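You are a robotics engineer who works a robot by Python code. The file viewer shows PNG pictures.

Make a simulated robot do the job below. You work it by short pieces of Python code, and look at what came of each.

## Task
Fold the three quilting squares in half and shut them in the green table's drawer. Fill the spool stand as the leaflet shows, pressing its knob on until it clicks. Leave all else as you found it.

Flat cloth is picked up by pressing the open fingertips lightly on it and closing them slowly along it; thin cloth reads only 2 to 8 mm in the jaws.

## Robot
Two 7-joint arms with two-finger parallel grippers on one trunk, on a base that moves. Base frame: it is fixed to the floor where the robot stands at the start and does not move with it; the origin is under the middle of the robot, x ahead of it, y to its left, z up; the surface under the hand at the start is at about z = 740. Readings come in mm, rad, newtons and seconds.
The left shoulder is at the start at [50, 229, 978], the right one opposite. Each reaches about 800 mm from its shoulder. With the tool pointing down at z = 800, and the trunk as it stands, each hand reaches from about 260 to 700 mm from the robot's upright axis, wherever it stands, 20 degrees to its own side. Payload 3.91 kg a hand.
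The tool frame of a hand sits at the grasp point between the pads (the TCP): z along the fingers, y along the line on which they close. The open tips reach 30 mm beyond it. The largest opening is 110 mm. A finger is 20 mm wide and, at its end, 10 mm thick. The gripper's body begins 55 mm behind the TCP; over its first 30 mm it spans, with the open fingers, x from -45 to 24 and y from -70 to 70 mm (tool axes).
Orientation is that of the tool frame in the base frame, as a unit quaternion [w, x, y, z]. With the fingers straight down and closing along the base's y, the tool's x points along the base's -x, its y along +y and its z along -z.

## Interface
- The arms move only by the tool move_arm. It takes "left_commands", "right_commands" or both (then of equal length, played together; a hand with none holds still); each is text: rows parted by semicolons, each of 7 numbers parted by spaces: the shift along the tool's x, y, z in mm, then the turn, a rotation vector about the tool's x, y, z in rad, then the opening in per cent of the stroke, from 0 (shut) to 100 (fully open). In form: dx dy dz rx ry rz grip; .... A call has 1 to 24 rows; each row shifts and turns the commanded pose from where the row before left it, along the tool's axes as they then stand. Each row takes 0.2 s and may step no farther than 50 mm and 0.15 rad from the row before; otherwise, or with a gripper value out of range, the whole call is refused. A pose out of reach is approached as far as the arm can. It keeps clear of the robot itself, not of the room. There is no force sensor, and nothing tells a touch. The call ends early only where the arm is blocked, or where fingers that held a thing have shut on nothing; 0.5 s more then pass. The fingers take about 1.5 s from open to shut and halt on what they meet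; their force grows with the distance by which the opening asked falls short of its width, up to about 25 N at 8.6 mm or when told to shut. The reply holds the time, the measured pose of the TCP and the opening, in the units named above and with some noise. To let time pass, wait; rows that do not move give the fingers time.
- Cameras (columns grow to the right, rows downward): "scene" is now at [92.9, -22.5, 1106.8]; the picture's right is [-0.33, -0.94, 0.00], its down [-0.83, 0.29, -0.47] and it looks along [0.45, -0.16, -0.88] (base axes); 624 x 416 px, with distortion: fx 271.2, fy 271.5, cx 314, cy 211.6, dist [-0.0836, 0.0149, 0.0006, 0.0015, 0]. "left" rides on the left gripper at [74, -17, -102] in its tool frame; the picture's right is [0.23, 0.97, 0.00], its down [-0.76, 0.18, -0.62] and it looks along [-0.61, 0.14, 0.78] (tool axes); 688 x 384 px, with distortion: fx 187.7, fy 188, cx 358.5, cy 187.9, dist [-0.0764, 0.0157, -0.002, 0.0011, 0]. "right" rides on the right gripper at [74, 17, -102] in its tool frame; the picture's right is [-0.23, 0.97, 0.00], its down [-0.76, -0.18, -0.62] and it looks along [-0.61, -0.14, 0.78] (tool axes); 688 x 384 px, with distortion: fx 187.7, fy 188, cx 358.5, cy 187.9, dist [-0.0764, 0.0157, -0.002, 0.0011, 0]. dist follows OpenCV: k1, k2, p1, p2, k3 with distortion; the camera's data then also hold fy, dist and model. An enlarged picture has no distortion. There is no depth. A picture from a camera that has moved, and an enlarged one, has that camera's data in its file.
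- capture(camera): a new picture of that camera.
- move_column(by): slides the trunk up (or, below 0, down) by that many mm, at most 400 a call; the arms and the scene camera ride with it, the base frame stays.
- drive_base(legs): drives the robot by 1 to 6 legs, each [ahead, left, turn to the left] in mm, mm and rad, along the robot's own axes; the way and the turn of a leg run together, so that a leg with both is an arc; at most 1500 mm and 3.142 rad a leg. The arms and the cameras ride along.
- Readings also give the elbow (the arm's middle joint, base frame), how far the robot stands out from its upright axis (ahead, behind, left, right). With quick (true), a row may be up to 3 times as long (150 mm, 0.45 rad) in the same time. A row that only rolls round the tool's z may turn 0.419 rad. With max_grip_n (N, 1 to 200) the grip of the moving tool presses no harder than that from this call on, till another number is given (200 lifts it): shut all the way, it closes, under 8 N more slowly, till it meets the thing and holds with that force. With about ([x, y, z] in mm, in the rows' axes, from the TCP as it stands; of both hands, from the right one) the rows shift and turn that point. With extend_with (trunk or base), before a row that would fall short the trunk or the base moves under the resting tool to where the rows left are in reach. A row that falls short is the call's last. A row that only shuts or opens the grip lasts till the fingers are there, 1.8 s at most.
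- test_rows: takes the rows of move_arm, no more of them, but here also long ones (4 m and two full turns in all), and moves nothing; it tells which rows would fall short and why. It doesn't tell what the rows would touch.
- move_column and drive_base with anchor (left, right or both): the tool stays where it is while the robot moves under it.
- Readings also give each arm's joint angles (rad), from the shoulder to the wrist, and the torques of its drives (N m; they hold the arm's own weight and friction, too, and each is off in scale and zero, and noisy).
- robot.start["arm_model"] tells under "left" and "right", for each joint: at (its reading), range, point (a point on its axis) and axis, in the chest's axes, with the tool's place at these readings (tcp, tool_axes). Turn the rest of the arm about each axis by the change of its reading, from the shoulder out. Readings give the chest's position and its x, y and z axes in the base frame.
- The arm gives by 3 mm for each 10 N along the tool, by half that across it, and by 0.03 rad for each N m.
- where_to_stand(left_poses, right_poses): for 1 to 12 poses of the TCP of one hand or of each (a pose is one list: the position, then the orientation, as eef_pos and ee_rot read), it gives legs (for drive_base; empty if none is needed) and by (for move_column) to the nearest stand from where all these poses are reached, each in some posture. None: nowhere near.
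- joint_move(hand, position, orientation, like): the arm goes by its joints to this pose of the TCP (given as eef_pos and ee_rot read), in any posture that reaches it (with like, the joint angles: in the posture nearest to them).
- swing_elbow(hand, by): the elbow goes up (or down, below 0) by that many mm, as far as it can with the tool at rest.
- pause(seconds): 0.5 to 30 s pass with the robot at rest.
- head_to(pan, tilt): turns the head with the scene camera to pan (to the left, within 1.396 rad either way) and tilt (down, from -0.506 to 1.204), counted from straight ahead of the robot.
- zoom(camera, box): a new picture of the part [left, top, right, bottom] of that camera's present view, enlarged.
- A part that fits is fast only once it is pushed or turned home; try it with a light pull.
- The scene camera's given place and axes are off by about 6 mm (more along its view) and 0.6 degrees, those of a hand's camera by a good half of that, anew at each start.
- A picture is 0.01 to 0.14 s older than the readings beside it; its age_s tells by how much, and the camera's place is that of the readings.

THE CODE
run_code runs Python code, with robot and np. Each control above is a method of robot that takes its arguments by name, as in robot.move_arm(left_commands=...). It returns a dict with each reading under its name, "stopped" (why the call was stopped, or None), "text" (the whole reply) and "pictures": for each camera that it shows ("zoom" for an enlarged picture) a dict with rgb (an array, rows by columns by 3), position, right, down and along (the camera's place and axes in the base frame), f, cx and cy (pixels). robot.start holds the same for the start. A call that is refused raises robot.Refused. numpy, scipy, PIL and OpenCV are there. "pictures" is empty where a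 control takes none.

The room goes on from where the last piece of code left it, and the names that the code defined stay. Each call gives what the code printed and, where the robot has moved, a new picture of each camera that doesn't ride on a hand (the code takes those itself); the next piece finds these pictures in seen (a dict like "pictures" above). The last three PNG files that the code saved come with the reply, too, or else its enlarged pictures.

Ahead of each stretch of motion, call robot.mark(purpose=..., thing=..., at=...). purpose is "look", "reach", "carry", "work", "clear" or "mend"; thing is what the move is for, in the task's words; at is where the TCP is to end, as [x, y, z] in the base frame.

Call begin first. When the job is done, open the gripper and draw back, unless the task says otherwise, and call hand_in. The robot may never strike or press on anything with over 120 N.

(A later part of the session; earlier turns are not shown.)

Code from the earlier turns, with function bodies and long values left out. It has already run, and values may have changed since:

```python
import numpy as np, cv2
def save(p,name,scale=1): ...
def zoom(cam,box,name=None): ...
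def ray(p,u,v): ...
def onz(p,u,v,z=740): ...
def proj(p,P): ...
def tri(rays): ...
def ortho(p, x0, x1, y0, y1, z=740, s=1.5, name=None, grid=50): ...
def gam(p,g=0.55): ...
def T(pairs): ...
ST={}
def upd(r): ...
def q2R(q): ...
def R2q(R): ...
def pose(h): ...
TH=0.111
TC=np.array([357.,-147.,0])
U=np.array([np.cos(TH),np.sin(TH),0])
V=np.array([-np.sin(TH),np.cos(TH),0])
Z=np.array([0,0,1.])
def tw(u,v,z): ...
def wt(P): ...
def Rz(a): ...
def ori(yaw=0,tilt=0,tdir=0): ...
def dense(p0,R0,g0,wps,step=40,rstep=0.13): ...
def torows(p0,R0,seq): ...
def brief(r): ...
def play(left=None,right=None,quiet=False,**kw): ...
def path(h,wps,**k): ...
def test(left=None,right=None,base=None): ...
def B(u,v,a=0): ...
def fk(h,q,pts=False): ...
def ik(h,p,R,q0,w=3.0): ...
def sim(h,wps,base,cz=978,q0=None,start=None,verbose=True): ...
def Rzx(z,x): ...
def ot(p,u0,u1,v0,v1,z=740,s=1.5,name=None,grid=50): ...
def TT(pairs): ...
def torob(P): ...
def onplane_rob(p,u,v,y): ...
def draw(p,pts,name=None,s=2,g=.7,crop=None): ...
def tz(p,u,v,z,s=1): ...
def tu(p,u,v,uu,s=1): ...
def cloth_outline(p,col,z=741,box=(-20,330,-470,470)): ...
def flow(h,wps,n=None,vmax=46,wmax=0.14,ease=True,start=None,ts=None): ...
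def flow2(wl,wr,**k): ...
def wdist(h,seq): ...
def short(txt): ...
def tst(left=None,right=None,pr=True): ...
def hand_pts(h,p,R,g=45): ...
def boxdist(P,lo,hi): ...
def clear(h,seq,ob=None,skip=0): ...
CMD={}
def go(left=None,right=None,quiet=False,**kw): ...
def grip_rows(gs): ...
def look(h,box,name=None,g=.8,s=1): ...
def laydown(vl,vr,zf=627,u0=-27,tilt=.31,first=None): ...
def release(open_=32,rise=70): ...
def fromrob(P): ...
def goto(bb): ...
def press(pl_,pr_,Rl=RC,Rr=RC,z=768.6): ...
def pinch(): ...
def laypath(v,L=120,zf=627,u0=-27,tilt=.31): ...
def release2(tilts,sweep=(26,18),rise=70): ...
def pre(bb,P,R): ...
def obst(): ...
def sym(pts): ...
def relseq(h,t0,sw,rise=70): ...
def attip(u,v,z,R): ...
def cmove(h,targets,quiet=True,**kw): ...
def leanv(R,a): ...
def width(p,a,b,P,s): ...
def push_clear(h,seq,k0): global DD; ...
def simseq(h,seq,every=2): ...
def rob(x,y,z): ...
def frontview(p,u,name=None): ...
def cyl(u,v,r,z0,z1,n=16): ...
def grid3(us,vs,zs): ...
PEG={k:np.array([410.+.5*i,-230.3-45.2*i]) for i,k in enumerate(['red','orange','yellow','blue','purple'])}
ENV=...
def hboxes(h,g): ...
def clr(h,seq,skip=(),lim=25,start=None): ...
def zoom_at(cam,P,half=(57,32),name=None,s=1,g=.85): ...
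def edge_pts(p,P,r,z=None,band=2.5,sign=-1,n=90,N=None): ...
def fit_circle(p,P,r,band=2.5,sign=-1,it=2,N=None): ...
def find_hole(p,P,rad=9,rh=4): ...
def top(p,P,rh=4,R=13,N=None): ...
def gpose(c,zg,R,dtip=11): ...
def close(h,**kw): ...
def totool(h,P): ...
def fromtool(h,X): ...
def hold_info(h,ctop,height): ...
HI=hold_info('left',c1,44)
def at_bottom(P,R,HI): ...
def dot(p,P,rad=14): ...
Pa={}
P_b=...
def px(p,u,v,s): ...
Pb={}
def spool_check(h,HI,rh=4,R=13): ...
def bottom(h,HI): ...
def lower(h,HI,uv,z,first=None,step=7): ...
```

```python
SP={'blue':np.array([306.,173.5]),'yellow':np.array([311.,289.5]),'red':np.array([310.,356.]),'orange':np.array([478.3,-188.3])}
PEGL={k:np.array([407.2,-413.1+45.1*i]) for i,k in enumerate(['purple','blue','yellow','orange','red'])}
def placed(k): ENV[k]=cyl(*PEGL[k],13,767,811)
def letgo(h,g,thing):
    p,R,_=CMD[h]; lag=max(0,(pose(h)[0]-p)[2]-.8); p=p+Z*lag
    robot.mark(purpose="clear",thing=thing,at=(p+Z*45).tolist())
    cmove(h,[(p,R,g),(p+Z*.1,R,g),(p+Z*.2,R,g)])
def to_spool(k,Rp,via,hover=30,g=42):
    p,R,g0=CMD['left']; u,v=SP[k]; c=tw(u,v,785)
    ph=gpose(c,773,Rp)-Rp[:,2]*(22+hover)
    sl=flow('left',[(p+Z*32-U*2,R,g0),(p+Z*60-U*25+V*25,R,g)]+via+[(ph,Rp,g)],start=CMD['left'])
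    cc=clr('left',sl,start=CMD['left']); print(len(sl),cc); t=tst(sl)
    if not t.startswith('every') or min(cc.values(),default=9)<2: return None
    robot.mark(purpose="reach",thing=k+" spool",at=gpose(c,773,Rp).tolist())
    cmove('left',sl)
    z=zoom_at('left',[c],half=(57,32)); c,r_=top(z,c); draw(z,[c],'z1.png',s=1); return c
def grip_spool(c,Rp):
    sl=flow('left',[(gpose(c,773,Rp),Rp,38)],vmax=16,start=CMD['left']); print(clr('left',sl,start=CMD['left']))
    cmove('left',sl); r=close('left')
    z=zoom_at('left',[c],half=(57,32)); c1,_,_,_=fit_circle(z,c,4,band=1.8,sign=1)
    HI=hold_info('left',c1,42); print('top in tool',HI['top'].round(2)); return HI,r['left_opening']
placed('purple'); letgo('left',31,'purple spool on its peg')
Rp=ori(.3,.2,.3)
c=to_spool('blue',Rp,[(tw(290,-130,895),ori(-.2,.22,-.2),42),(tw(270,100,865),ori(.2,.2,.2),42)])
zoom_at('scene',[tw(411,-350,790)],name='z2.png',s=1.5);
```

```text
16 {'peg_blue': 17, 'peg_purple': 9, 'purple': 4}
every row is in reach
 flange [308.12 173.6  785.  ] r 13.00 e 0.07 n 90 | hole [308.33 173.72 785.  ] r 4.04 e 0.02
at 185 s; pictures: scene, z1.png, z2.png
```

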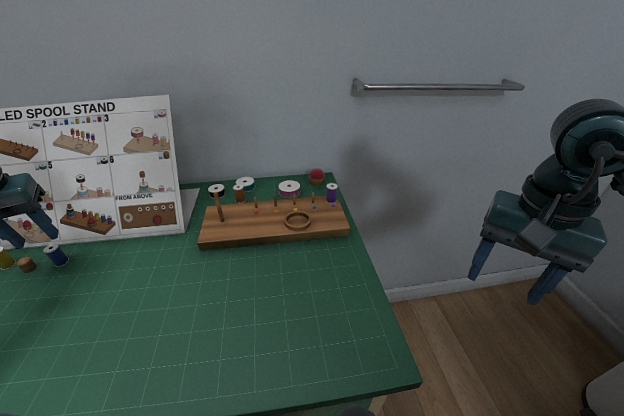

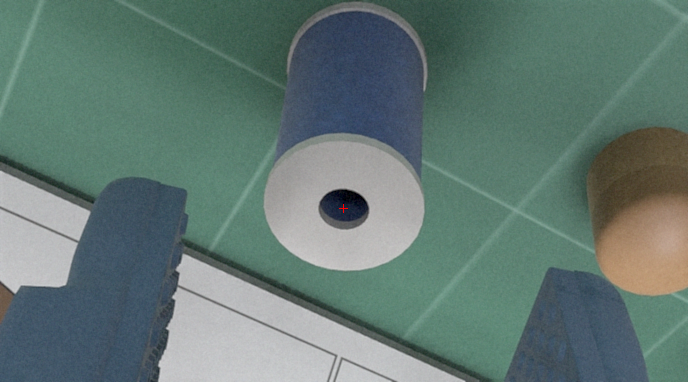

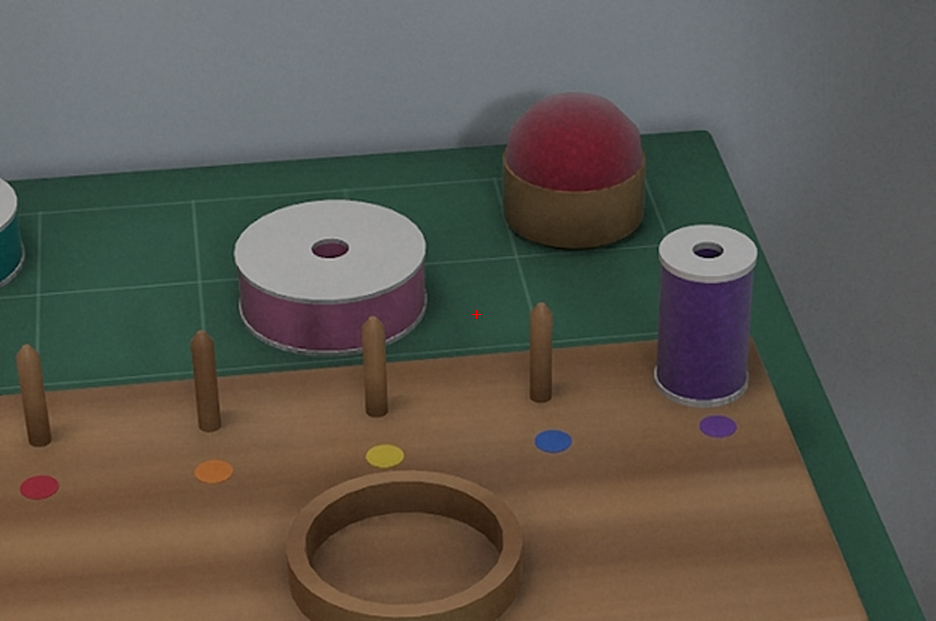

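```python
def carry_spool(k,HI,Rq,via):
    robot.mark(purpose="carry",thing=k+" spool onto its peg",at=at_bottom(tw(*PEGL[k],768),Rq,HI).tolist())
    p0,R0,_=CMD['left']
    wps=[(p0+Z*40-U*4,R0,0)]+[(at_bottom(tw(*x),R,HI),R,0) for x,R in via]+[(at_bottom(tw(*PEGL[k],826),Rq,HI),Rq,0)]
    sl=flow('left',wps,start=CMD['left'],vmax=44)
    cc=clr('left',sl+[(at_bottom(tw(*PEGL[k],768),Rq,HI),Rq,31)],skip=[k,'peg_'+k])
    # the spool itself
    d={}
    for p,R,g in dense(*CMD['left'],sl,step=8):
        b=p+R@(HI['top']-HI['ax']*HI['H'])
        for kk,P in ENV.items():
            if kk==k: continue
            Q=P-b; dd=np.hypot(np.maximum(np.hypot(Q[:,0],Q[:,1])-13,0),np.maximum(np.maximum(-Q[:,2],Q[:,2]-42),0)).min()
            if dd<20: d[kk]=min(d.get(kk,99),round(dd))
    print(len(sl),cc,d); t=tst(sl)
    if not t.startswith('every') or min(list(cc.values())+list(d.values())+[9])<3: return None
    cmove('left',sl)
    z=zoom_at('left',[tw(PEGL[k][0]-10,PEGL[k][1],778)],half=(57,32))
    dd,r_=dot(z,tw(PEGL[k][0]-21,PEGL[k][1],767.3),rad=11); pg=wt(dd)[:2]+[21.05,.2]; print('dot',wt(dd).round(2),round(r_,2),'peg',pg.round(2))
    draw(z,[tw(*pg,767.3),tw(*pg,797.5)],'z1.png',s=1.5)
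    print('bottom',spool_check('left',HI).round(2)); return pg
HI,op=grip_spool(c,Rp)
Rq=ori(-.9,.2,-.9)
if 23<op<27: pg=carry_spool('blue',HI,Rq,[((280,70,815),ori(.05,.2,.05)),((320,-230,838),ori(-.6,.2,-.6))])
```

```text
{'blue': 2, 'knob': 24}
opening 24.6
top in tool [-3.51 -0.61  7.54]
16 {'purple': 12, 'peg_yellow': 19, 'peg_purple': 23, 'board': 19} {}
every row is in reach
dot [ 386.   -368.56  767.3 ] 5.02 peg [ 407.05 -368.36]
top shift (tool) [ 0.57  0.08 -0.11] r 4.01 axis [-0.005  0.     1.   ]
bottom [ 408.03 -367.87  826.41]
at 191 s; pictures: scene, z1.png, z3.png
```

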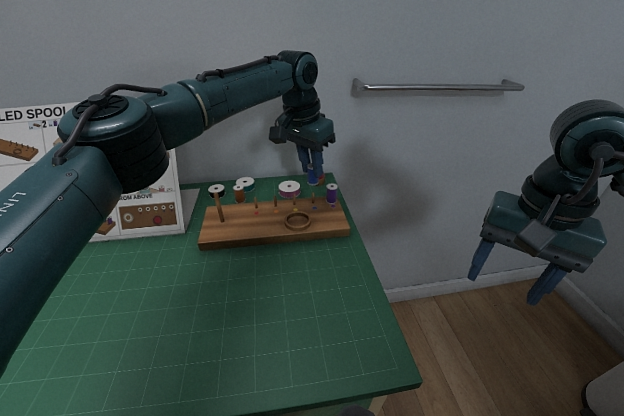

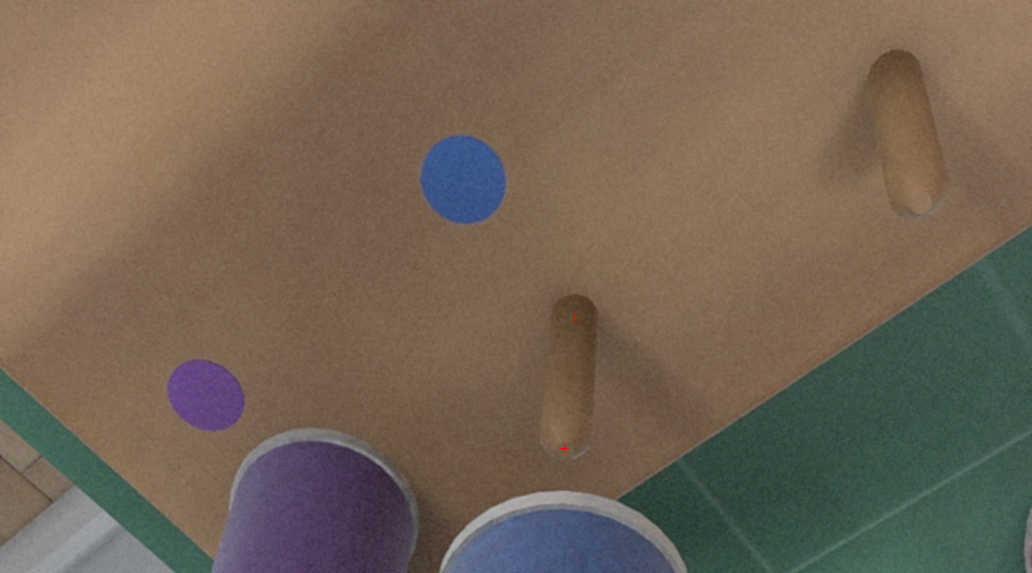

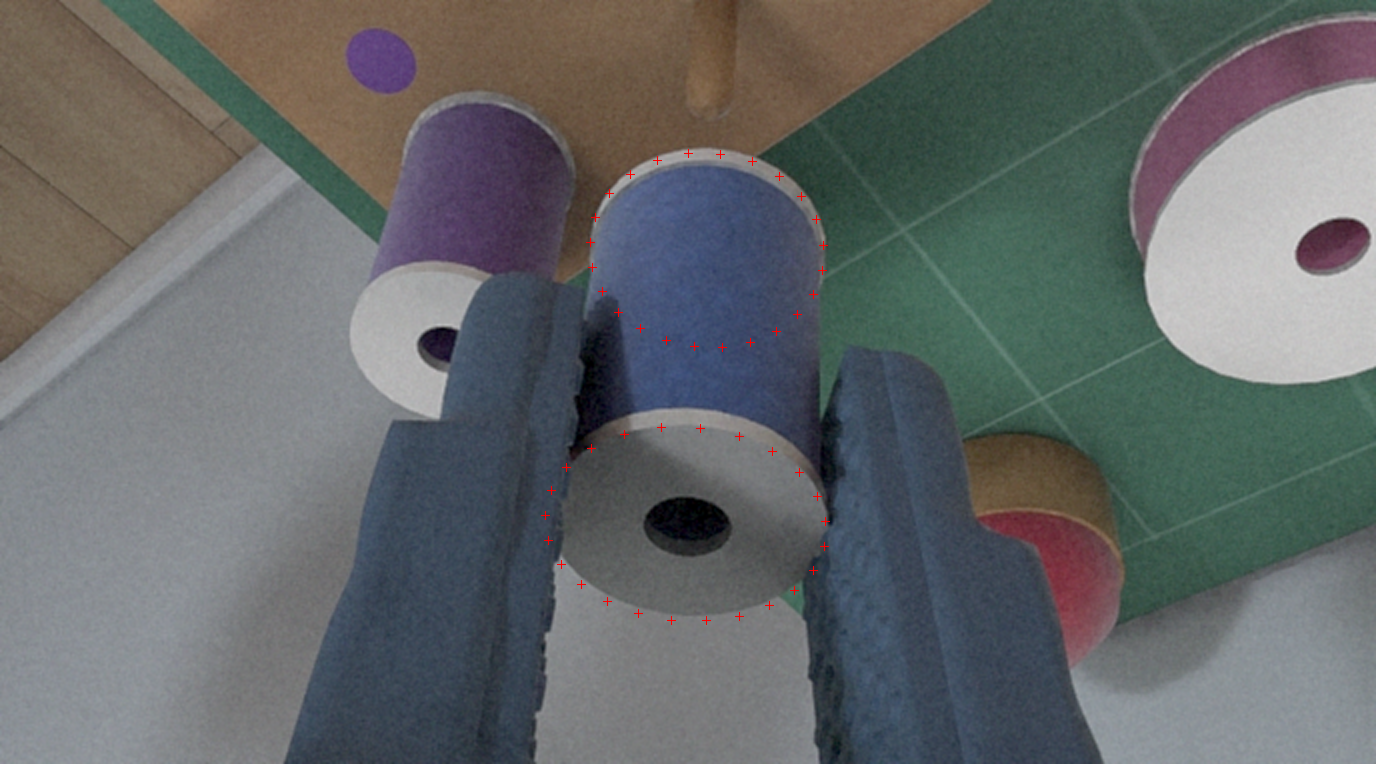

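```python
def seat_spool(k,HI,pg):
    ct=fromtool('left',HI['top']); N=pose('left')[1]@HI['ax']
    z=zoom_at('left',[ct]); c2,_,_,_=fit_circle(z,ct,4,band=1.5,sign=1,N=N); HI['top']=totool('left',c2)
    lag=lower('left',HI,pg,789,step=8)
    if lag[2]>1.5: return False
    lag=lower('left',HI,pg,767.3,step=8)
    b=bottom('left',HI)
    if b[2]>770.5: return False
    PEGL[k]=np.array(pg); placed(k); letgo('left',31,k+' spool on its peg'); return True
if seat_spool('blue',HI,pg):
    Rp=ori(.35,.15,.35)
    c=to_spool('yellow',Rp,[(tw(290,-100,895),ori(-.4,.18,-.4),42),(tw(255,190,865),ori(.2,.15,.2),42)])
zoom_at('scene',[tw(411,-350,790)],name='z2.png',s=1.5);
```

```text
bottom [ 406.6 -368.8  789. ] lag [ 0.4 -0.2  0.4]
bottom [ 407.7 -367.9  769.1] lag [1.  0.3 2.2]
18 {'peg_yellow': 22, 'peg_blue': 9, 'blue': 4, 'peg_purple': 23, 'purple': 12}
every row is in reach
 flange [314.24 289.78 785.  ] r 13.32 e 0.12 n 90 | hole [314.82 290.05 785.  ] r 4.05 e 0.02
at 198 s; pictures: scene, z1.png, z2.png
```

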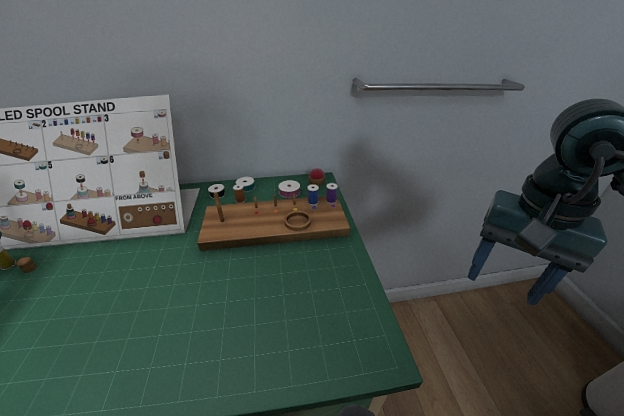

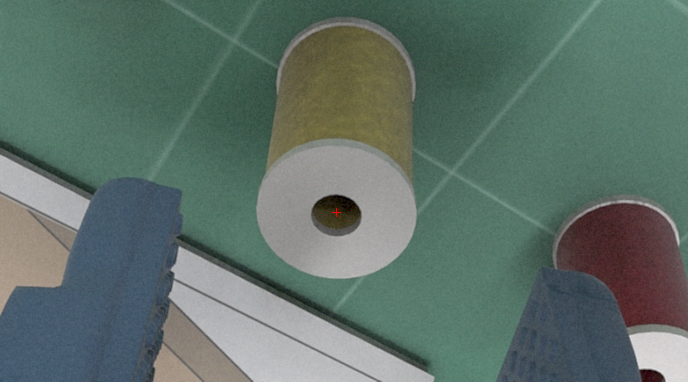

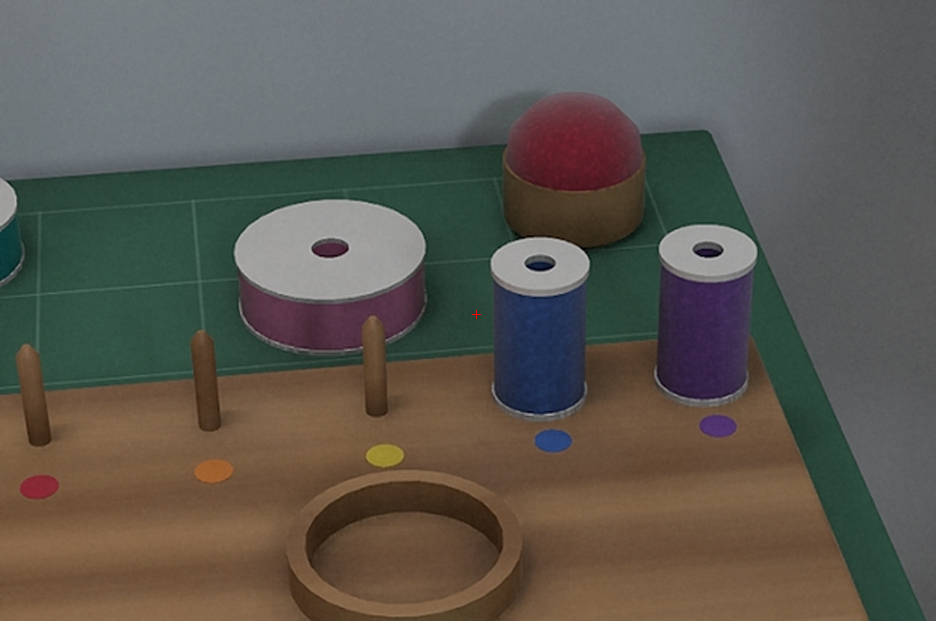

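```python
def hole_ray(h,c,rh=4):
    z=zoom_at(h,[c],half=(57,32)); c1,r1,_,_=fit_circle(z,c,rh,band=1.8,sign=1,it=3); o=np.array(z['position']); d=c1-o
    return (o,d/np.linalg.norm(d)),c1,r1
def grip_spool(c,Rp):
    r0,ca,ra=hole_ray('left',c)
    sl=flow('left',[(gpose(ca,773.5,Rp),Rp,38)],vmax=16,start=CMD['left']); print(clr('left',sl,start=CMD['left']))
    cmove('left',sl); r1,cb,rb=hole_ray('left',ca); P,e=tri([r0,r1]); print('tri',wt(P).round(2),np.round(e,2),'radii %.3f %.3f'%(ra,rb))
    zt=float(np.clip((P[2]+785)/2,783.5,787)); o,d=r1; c=o+d*(zt-o[2])/d[2]
    r=close('left'); _,c1,_=hole_ray('left',c)
    HI=hold_info('left',c1,42); print('top in tool',HI['top'].round(2)); return HI,r['left_opening']
HI,op=grip_spool(c,Rp)
Rq=ori(-.9,.15,-.9)
if 23<op<27: pg=carry_spool('yellow',HI,Rq,[((270,190,815),ori(.15,.15,.15)),((300,-170,838),ori(-.55,.15,-.55))])
```

```text
{'yellow': 2, 'knob': 12, 'red': 20}
tri [314.23 289.94 785.84] [0.18 0.18] radii 4.047 4.058
opening 24.6
top in tool [-2.87 -0.66  7.9 ]
18 {'blue': 13, 'peg_orange': 21, 'peg_blue': 23, 'ring': 17, 'board': 20} {}
every row is in reach
dot [ 386.1  -323.13  767.3 ] 5.06 peg [ 407.15 -322.93]
top shift (tool) [ 0.36  0.52 -0.05] r 4.02 axis [-0.001 -0.     1.   ]
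bottom [ 407.43 -323.02  826.82]
at 204 s; pictures: scene, z1.png, z3.png
```

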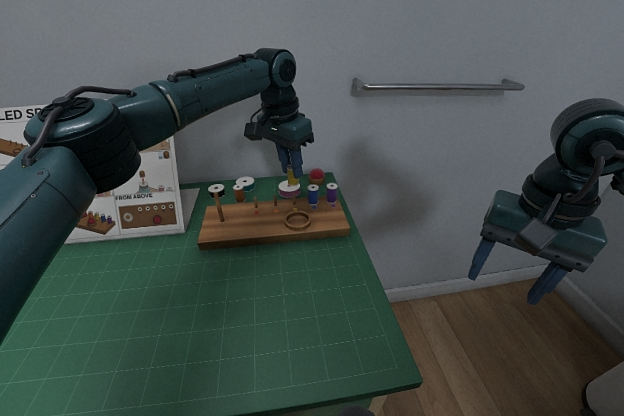

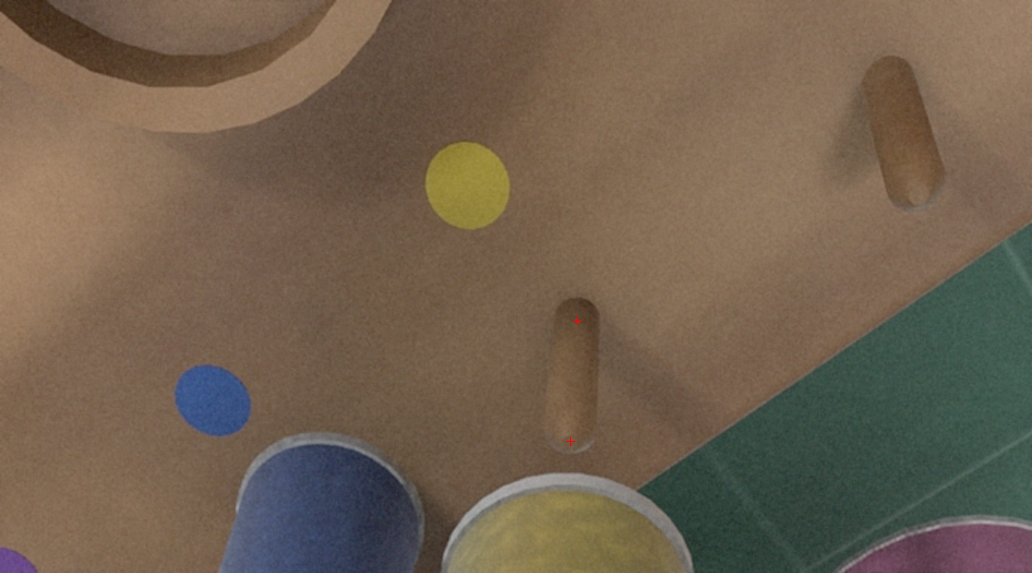

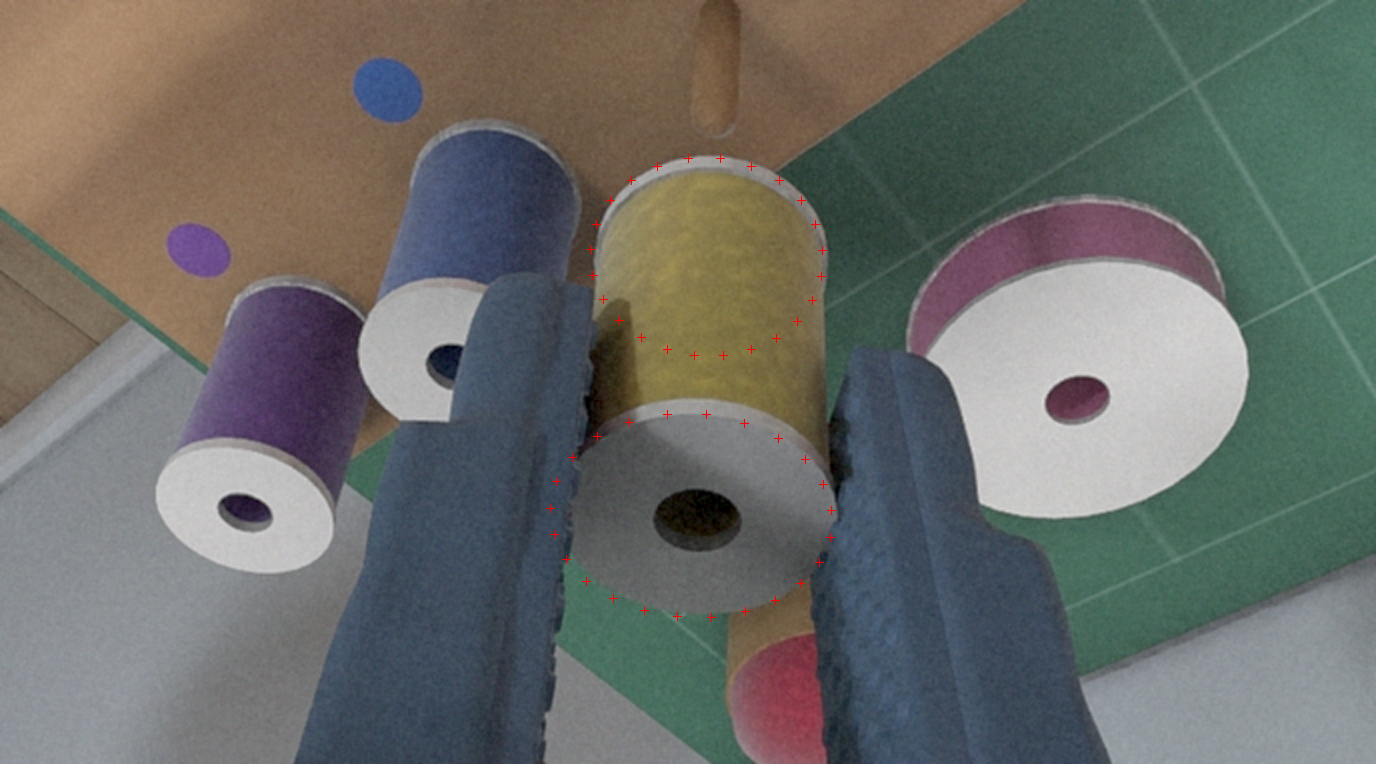

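```python
ok=seat_spool('yellow',HI,pg); print(ok)
ENV['orange']=cyl(*SP['orange'],13,742,785); ENV['teal']=cyl(541,-199,25,742,763); ENV['black']=cyl(519,-124,21,742,763); ENV['tall']=cyl(364,-158,5,767,845); ENV['pinkreel']=cyl(501,-318,30,742,763)
for yaw in(-.9,-.6,-.3,0,.3):
    Rp=ori(yaw,.2,yaw); pg_=gpose(tw(*SP['orange'],785),773.5,Rp)
    print(yaw,clr('left',[(pg_-Rp[:,2]*52,Rp,42),(pg_,Rp,38)],lim=45),wdist('left',[(pg_,Rp,0)]))
```

```text
bottom [ 407.1 -322.4  789. ] lag [0.  0.3 0.8]
bottom [ 407.1 -322.5  769.4] lag [-0.3  0.8  3. ]
True
-0.9 {'leaf': 17, 'orange': 8, 'board': 17, 'peg_red': 39, 'black': 24, 'teal': 14, 'tall': 31} [593]
-0.6 {'leaf': 29, 'peg_red': 36, 'orange': 8, 'board': 22, 'black': 25, 'tall': 14, 'teal': 21} [586]
-0.3 {'leaf': 39, 'peg_red': 40, 'orange': 8, 'board': 28, 'black': 23, 'tall': 13, 'teal': 28} [583]
0 {'orange': 8, 'board': 37, 'black': 23, 'tall': 23, 'teal': 28} [584]
0.3 {'orange': 8, 'board': 28, 'teal': 20, 'black': 29, 'leaf': 45} [588]
at 207 s; pictures: scene, 460_zoom.png
```

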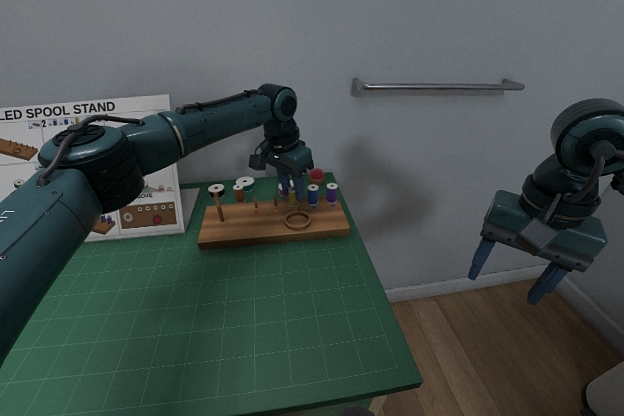

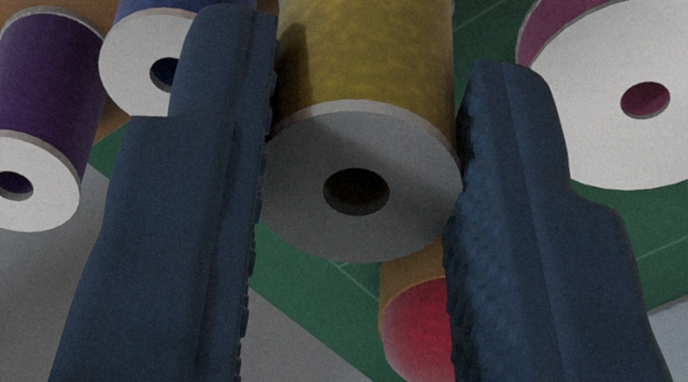

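```python
Rp=ori(0,.2,0)
p,R,g0=CMD['left']; c=tw(*SP['orange'],785); ph=gpose(c,773,Rp)-Rp[:,2]*52
sl=flow('left',[(p+Z*32-U*2,R,g0),(tw(425,-262,868),ori(-.45,.18,-.45),42),(ph,Rp,42)],start=CMD['left'])
cc=clr('left',sl,start=CMD['left']); print(len(sl),cc); t=tst(sl)
if t.startswith('every') and min(cc.values())>=2:
    robot.mark(purpose="reach",thing="orange spool",at=gpose(c,773,Rp).tolist())
    cmove('left',sl)
    z=zoom_at('left',[c],half=(57,32)); c,r_=top(z,c); draw(z,[c],'z2.png',s=1)
    if np.linalg.norm(wt(c)[:2]-SP['orange'])<5:
        HI,op=grip_spool(c,Rp)
        look('left',[220,20,500,240],'z1.png',s=1.5)
```

```text
9 {'ring': 23, 'peg_orange': 23, 'peg_yellow': 9, 'yellow': 3, 'peg_blue': 23, 'blue': 12}
every row is in reach
 flange [ 479.27 -188.95  785.  ] r 13.40 e 0.13 n 90 | hole [ 479.94 -188.87  785.  ] r 4.05 e 0.02
{'orange': 7, 'black': 23, 'tall': 23}
tri [ 479.52 -188.94  785.55] [0.04 0.04] radii 4.051 4.054
opening 24.6
top in tool [-2.63 -0.62  8.43]
at 211 s; pictures: scene, z2.png, z1.png
```

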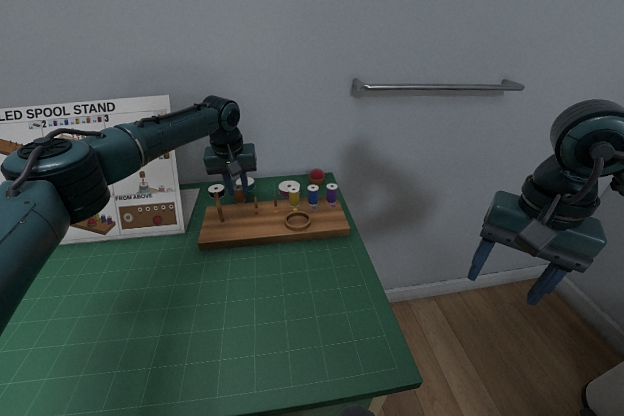

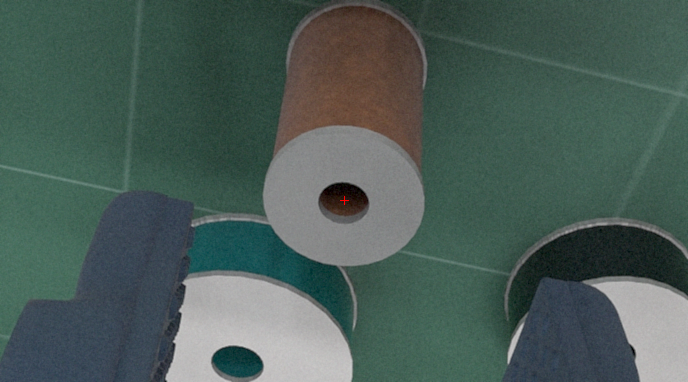

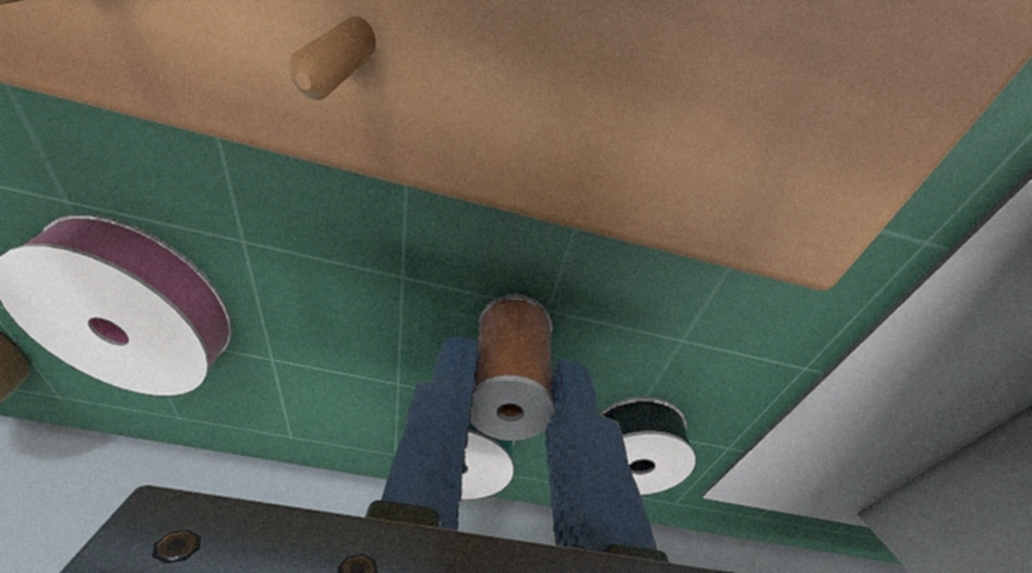

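```python
Rq=ori(-.9,.2,-.9)
pg=carry_spool('orange',HI,Rq,[((455,-215,825),ori(-.3,.2,-.3))])
```

```text
9 {'yellow': 11, 'peg_yellow': 21, 'peg_red': 22, 'board': 20} {}
every row is in reach
dot [ 385.3  -278.36  767.3 ] 5.04 peg [ 406.35 -278.16]
top shift (tool) [ 0.39  0.58 -0.08] r 4.03 axis [-0.001 -0.007  1.   ]
bottom [ 407.59 -277.56  826.35]
at 213 s; pictures: scene, z1.png, z3.png
```

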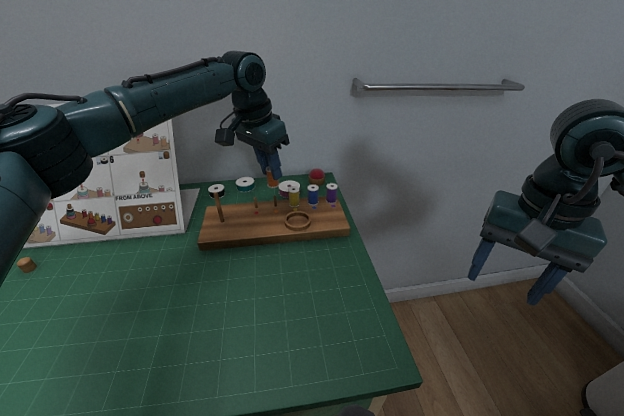

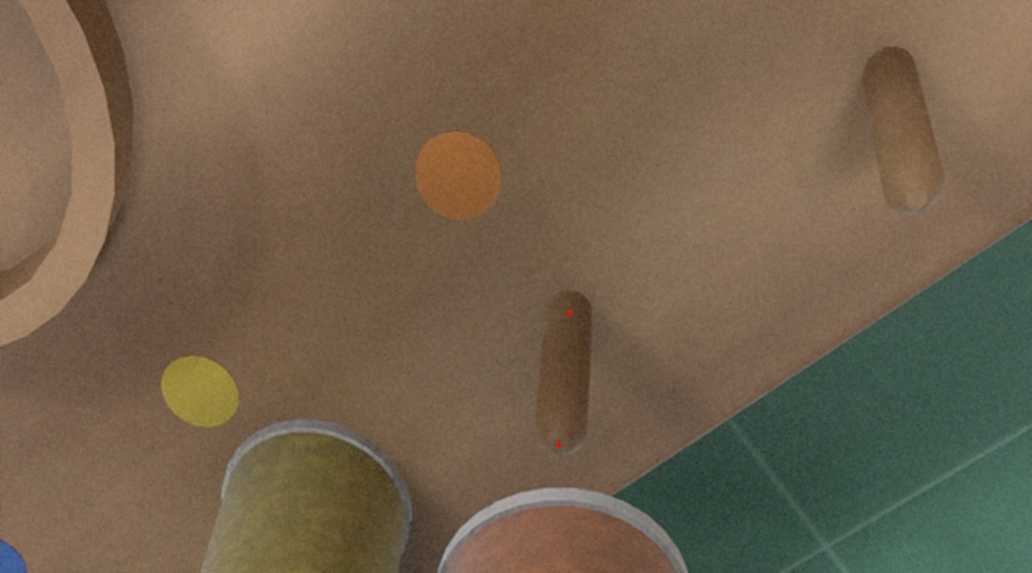

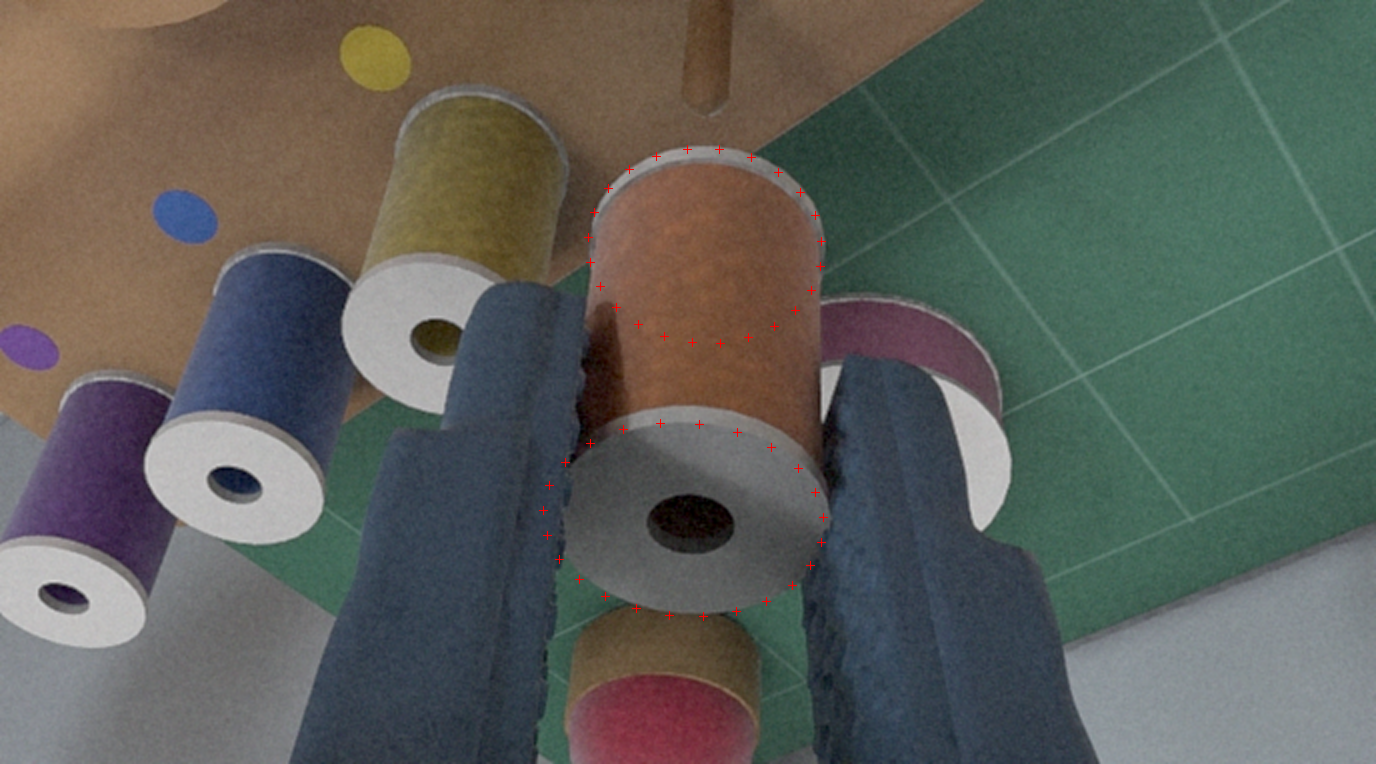

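```python
ok=seat_spool('orange',HI,pg+[.3,0]); print(ok)
SP['red']=np.array([313.,356.]); ENV['red']=cyl(*SP['red'],13,742,785)
if ok:
    Rp=ori(.5,.2,.5)
    c=to_spool('red',Rp,[(tw(300,-130,905),ori(-.6,.2,-.6),42),(tw(240,100,885),ori(0,.2,0),42),(tw(255,280,860),ori(.4,.2,.4),42)])
zoom_at('scene',[tw(411,-330,790)],name='z2.png',s=1.5);
```

```text
bottom [ 406.6 -278.1  789.1] lag [0.2 0.3 0.4]
bottom [ 406.5 -278.4  768.9] lag [-0.1  0.1  2. ]
True
17 {'peg_red': 24, 'peg_orange': 9, 'orange': 3, 'peg_yellow': 21, 'yellow': 11, 'tall': 22}
every row is in reach
 flange [314.12 356.97 785.  ] r 13.01 e 0.09 n 89 | hole [314.29 357.12 785.  ] r 4.04 e 0.02
at 220 s; pictures: scene, z1.png, z2.png
```

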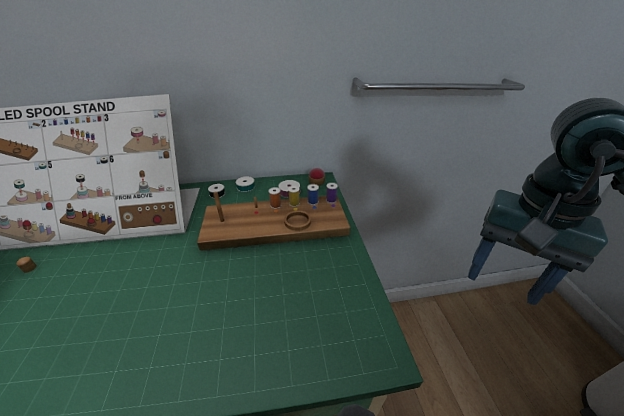

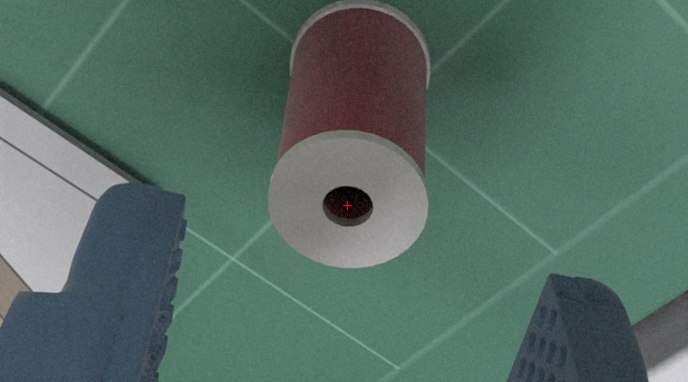

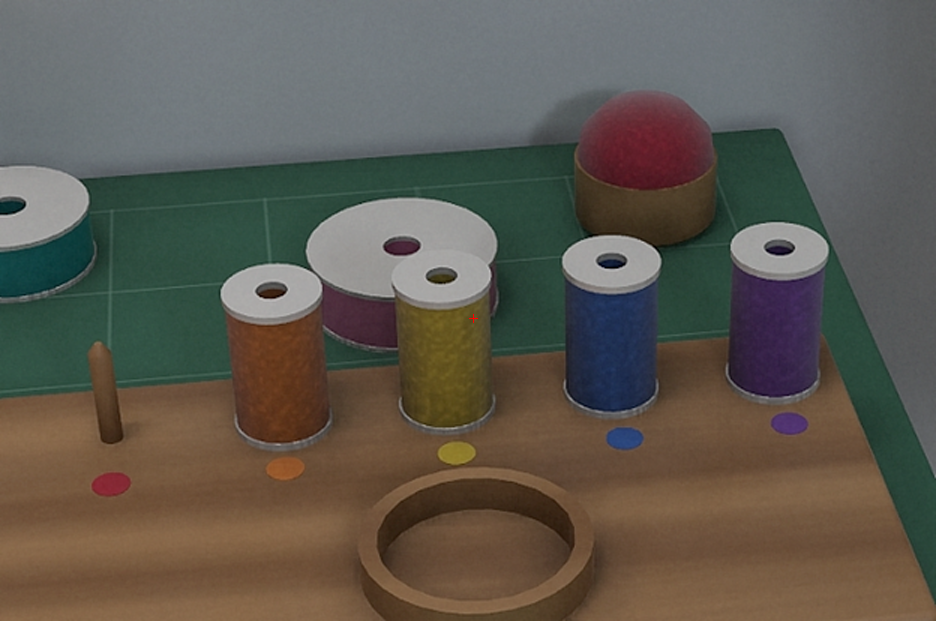

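```python
HI,op=grip_spool(c,Rp)
Rq=ori(-.8,.2,-.8)
if 23<op<27: pg=carry_spool('red',HI,Rq,[((265,260,815),ori(.3,.2,.3)),((250,0,835),ori(-.2,.2,-.2)),((320,-200,842),ori(-.65,.2,-.65))])
```

```text
{'red': 8}
tri [313.22 356.4  786.66] [0.05 0.05] radii 4.041 4.046
opening 25.0
top in tool [-3.1  -0.89  7.76]
18 {'orange': 9, 'peg_orange': 19, 'board': 20} {}
every row is in reach
dot [ 385.14 -233.3   767.3 ] 5.01 peg [ 406.19 -233.1 ]
top shift (tool) [ 0.39  0.7  -0.08] r 3.99 axis [ 0.002 -0.004  1.   ]
bottom [ 406.85 -233.04  827.21]
at 227 s; pictures: scene, z1.png, z3.png
```

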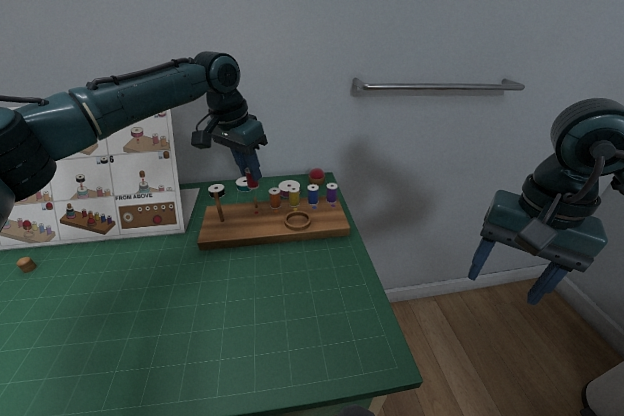

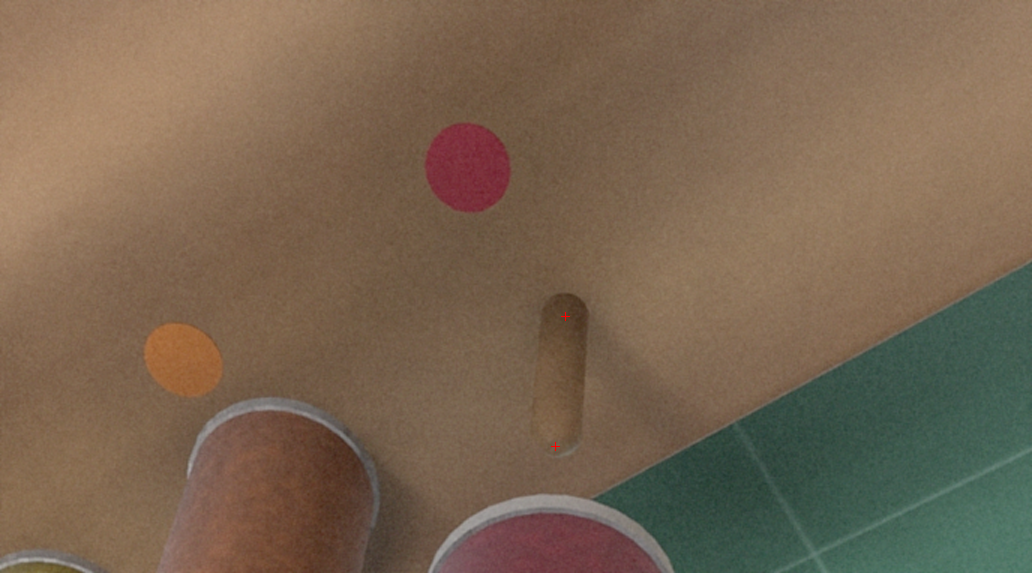

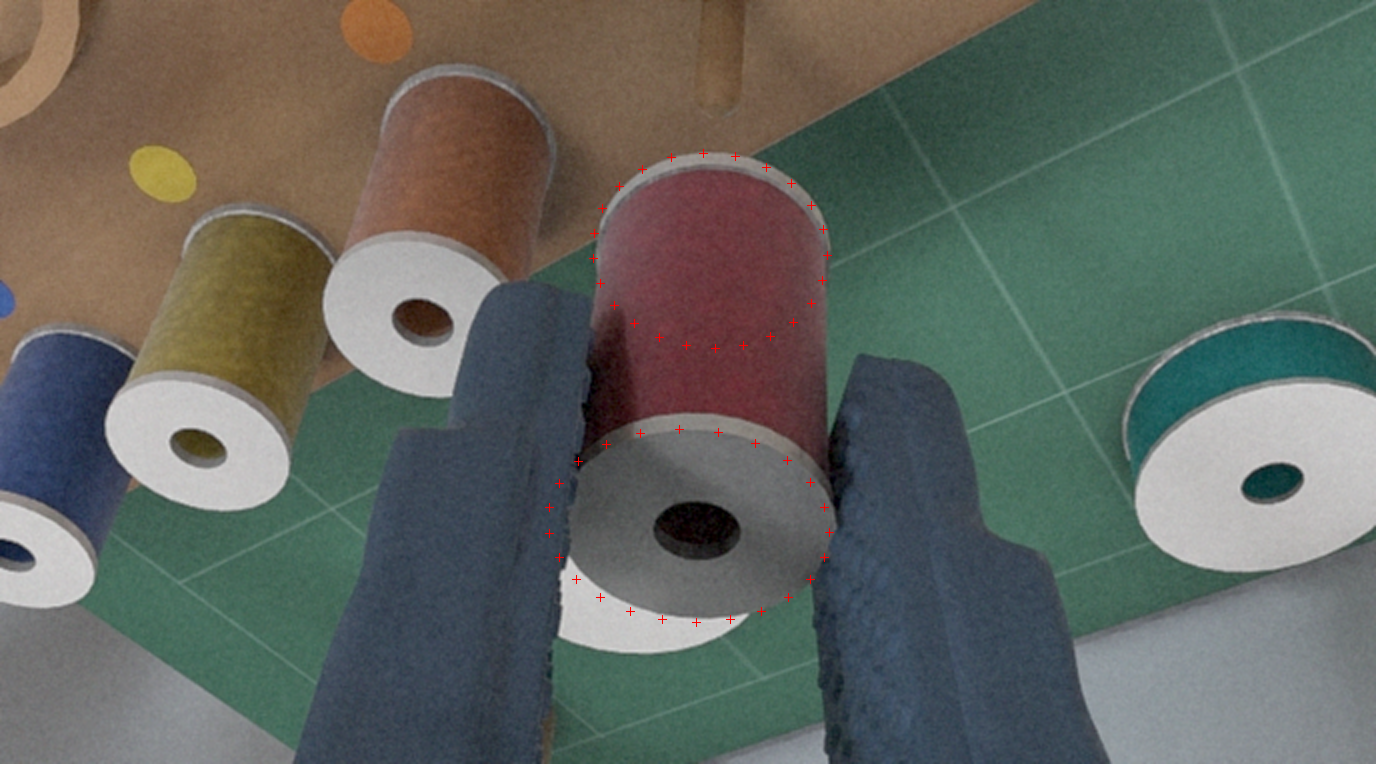

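```python
ok=seat_spool('red',HI,pg+[.2,0]); print(ok)
if ok:
    p,R,g0=CMD['left']; hd=ST['robot x, y, heading'][2]-TH
    sl=flow('left',[(p+Z*32-U*2,R,g0),(p+Z*72-U*30+V*5,R,42),(tw(270,-190,915),ori(-.55,.1,-.55),45),(rob(345,170,900),ori(hd),45)],start=CMD['left'])
    cc=clr('left',sl,start=CMD['left']); print(len(sl),cc); t=tst(sl)
    if t.startswith('every') and min(cc.values())>=2:
        robot.mark(purpose="clear",thing="red spool on its peg",at=sl[-1][0].tolist())
        cmove('left',sl[:4])
        Lt=zoom_at('left',[tw(364,-158,800)],half=(86,48))
        cmove('left',sl[4:],quiet=False)
        Lt2=zoom_at('left',[tw(364,-158,800)],half=(57,32))
zoom_at('scene',[tw(411,-330,790)],name='z2.png',s=1.5);
```

```text
bottom [ 407.3 -232.1  788.5] lag [0.3 0.7 0.7]
bottom [ 406.1 -233.5  769.4] lag [-0.   0.2  2.8]
True
9 {'peg_red': 9, 'red': 3, 'peg_orange': 19, 'orange': 9}
every row is in reach
t=232.5 stopped=None base=[146.0, -440.1, -0.158] chest z=978
 left tcp [513.3, -326.9, 900.5] uvz [ 135.4 -196.1  900.5] open 49.9 q [ 2.    0.87 -1.64  2.18  1.94 -1.63  1.32]
 right tcp [487.5, -725.3, 869.2] uvz [  65.6 -589.2  869.2] open 67.1 q [ 1.65  1.01 -1.38  2.09 -1.4   1.78 -1.54]
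at 232 s; pictures: scene, z2.png
```

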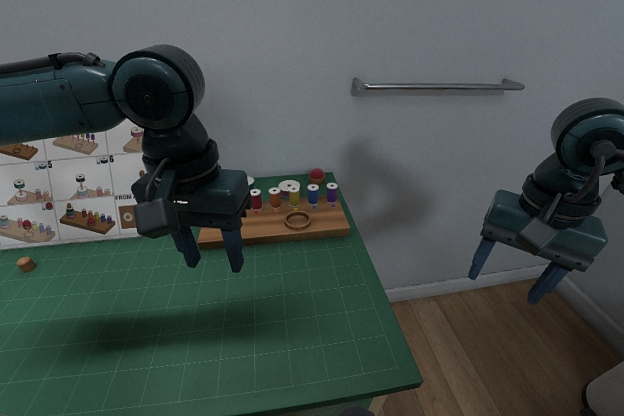

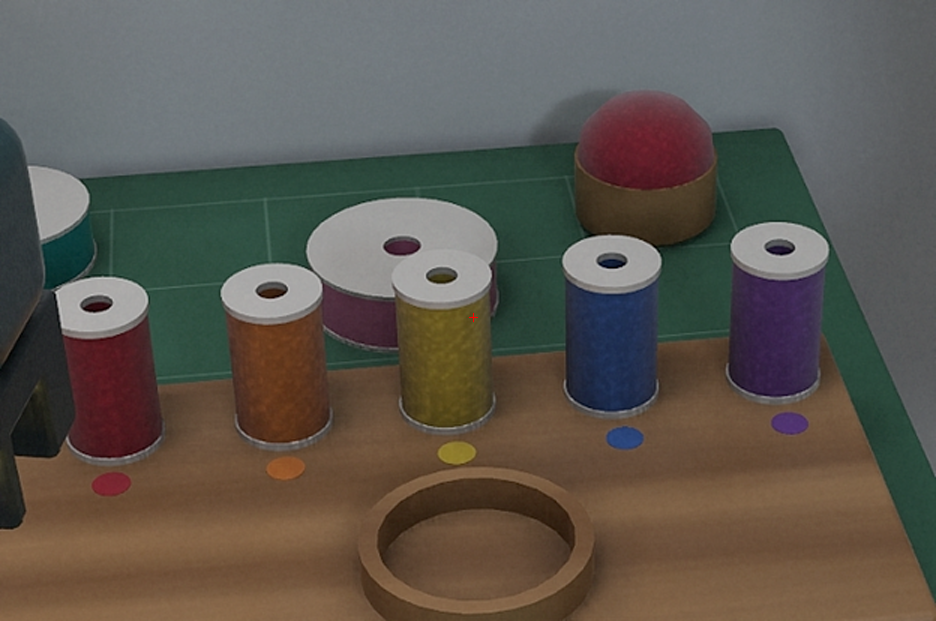

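```python
def leg_between(c,bb):
    d=Rz(-c[2])@np.array([bb[0]-c[0],bb[1]-c[1],0]); a=bb[2]-c[2]; k=1 if abs(a)<1e-6 else (a/2)/np.sin(a/2); d=Rz(-a/2)@d*k
    return [float(d[0]),float(d[1]),float(a)]
bm=B(-262,-170,-.05); b2=B(-232,-80,.45)
legs=[leg_between(ST['robot x, y, heading'],bm),leg_between(bm,b2)]; print(legs)
robot.mark(purpose="reach",thing="pink ribbon reel",at=tw(501,-318,775).tolist())
r=upd(robot.drive_base(legs=legs)); brief(r); print(wt(r['chest position']),r['robot x, y, heading'][2]-TH)
r=upd(robot.head_to(pan=-.55,tilt=.62))
save(robot.capture(camera='right')['pictures']['right'],'right.png',1.5)
```

```text
[[-35.202405999186055, 93.71780753155407, 0.219], [47.77837554546768, 83.10892874318097, 0.5]]
t=235.6 stopped=None base=[137.4, -249.3, 0.554] chest z=978
 left tcp [338.8, 73.5, 900.5] uvz [  6.3 221.2 900.5] open 49.9 q [ 2.    0.87 -1.64  2.18  1.94 -1.63  1.31]
 right tcp [581.5, -243.5, 869.2] uvz [ 212.4 -120.8  869.2] open 67.1 q [ 1.65  1.01 -1.38  2.09 -1.4   1.78 -1.54]
[-228.87439042  -79.13408501  978.2       ] 0.44300000000000006
at 237 s; pictures: scene, right.png
```

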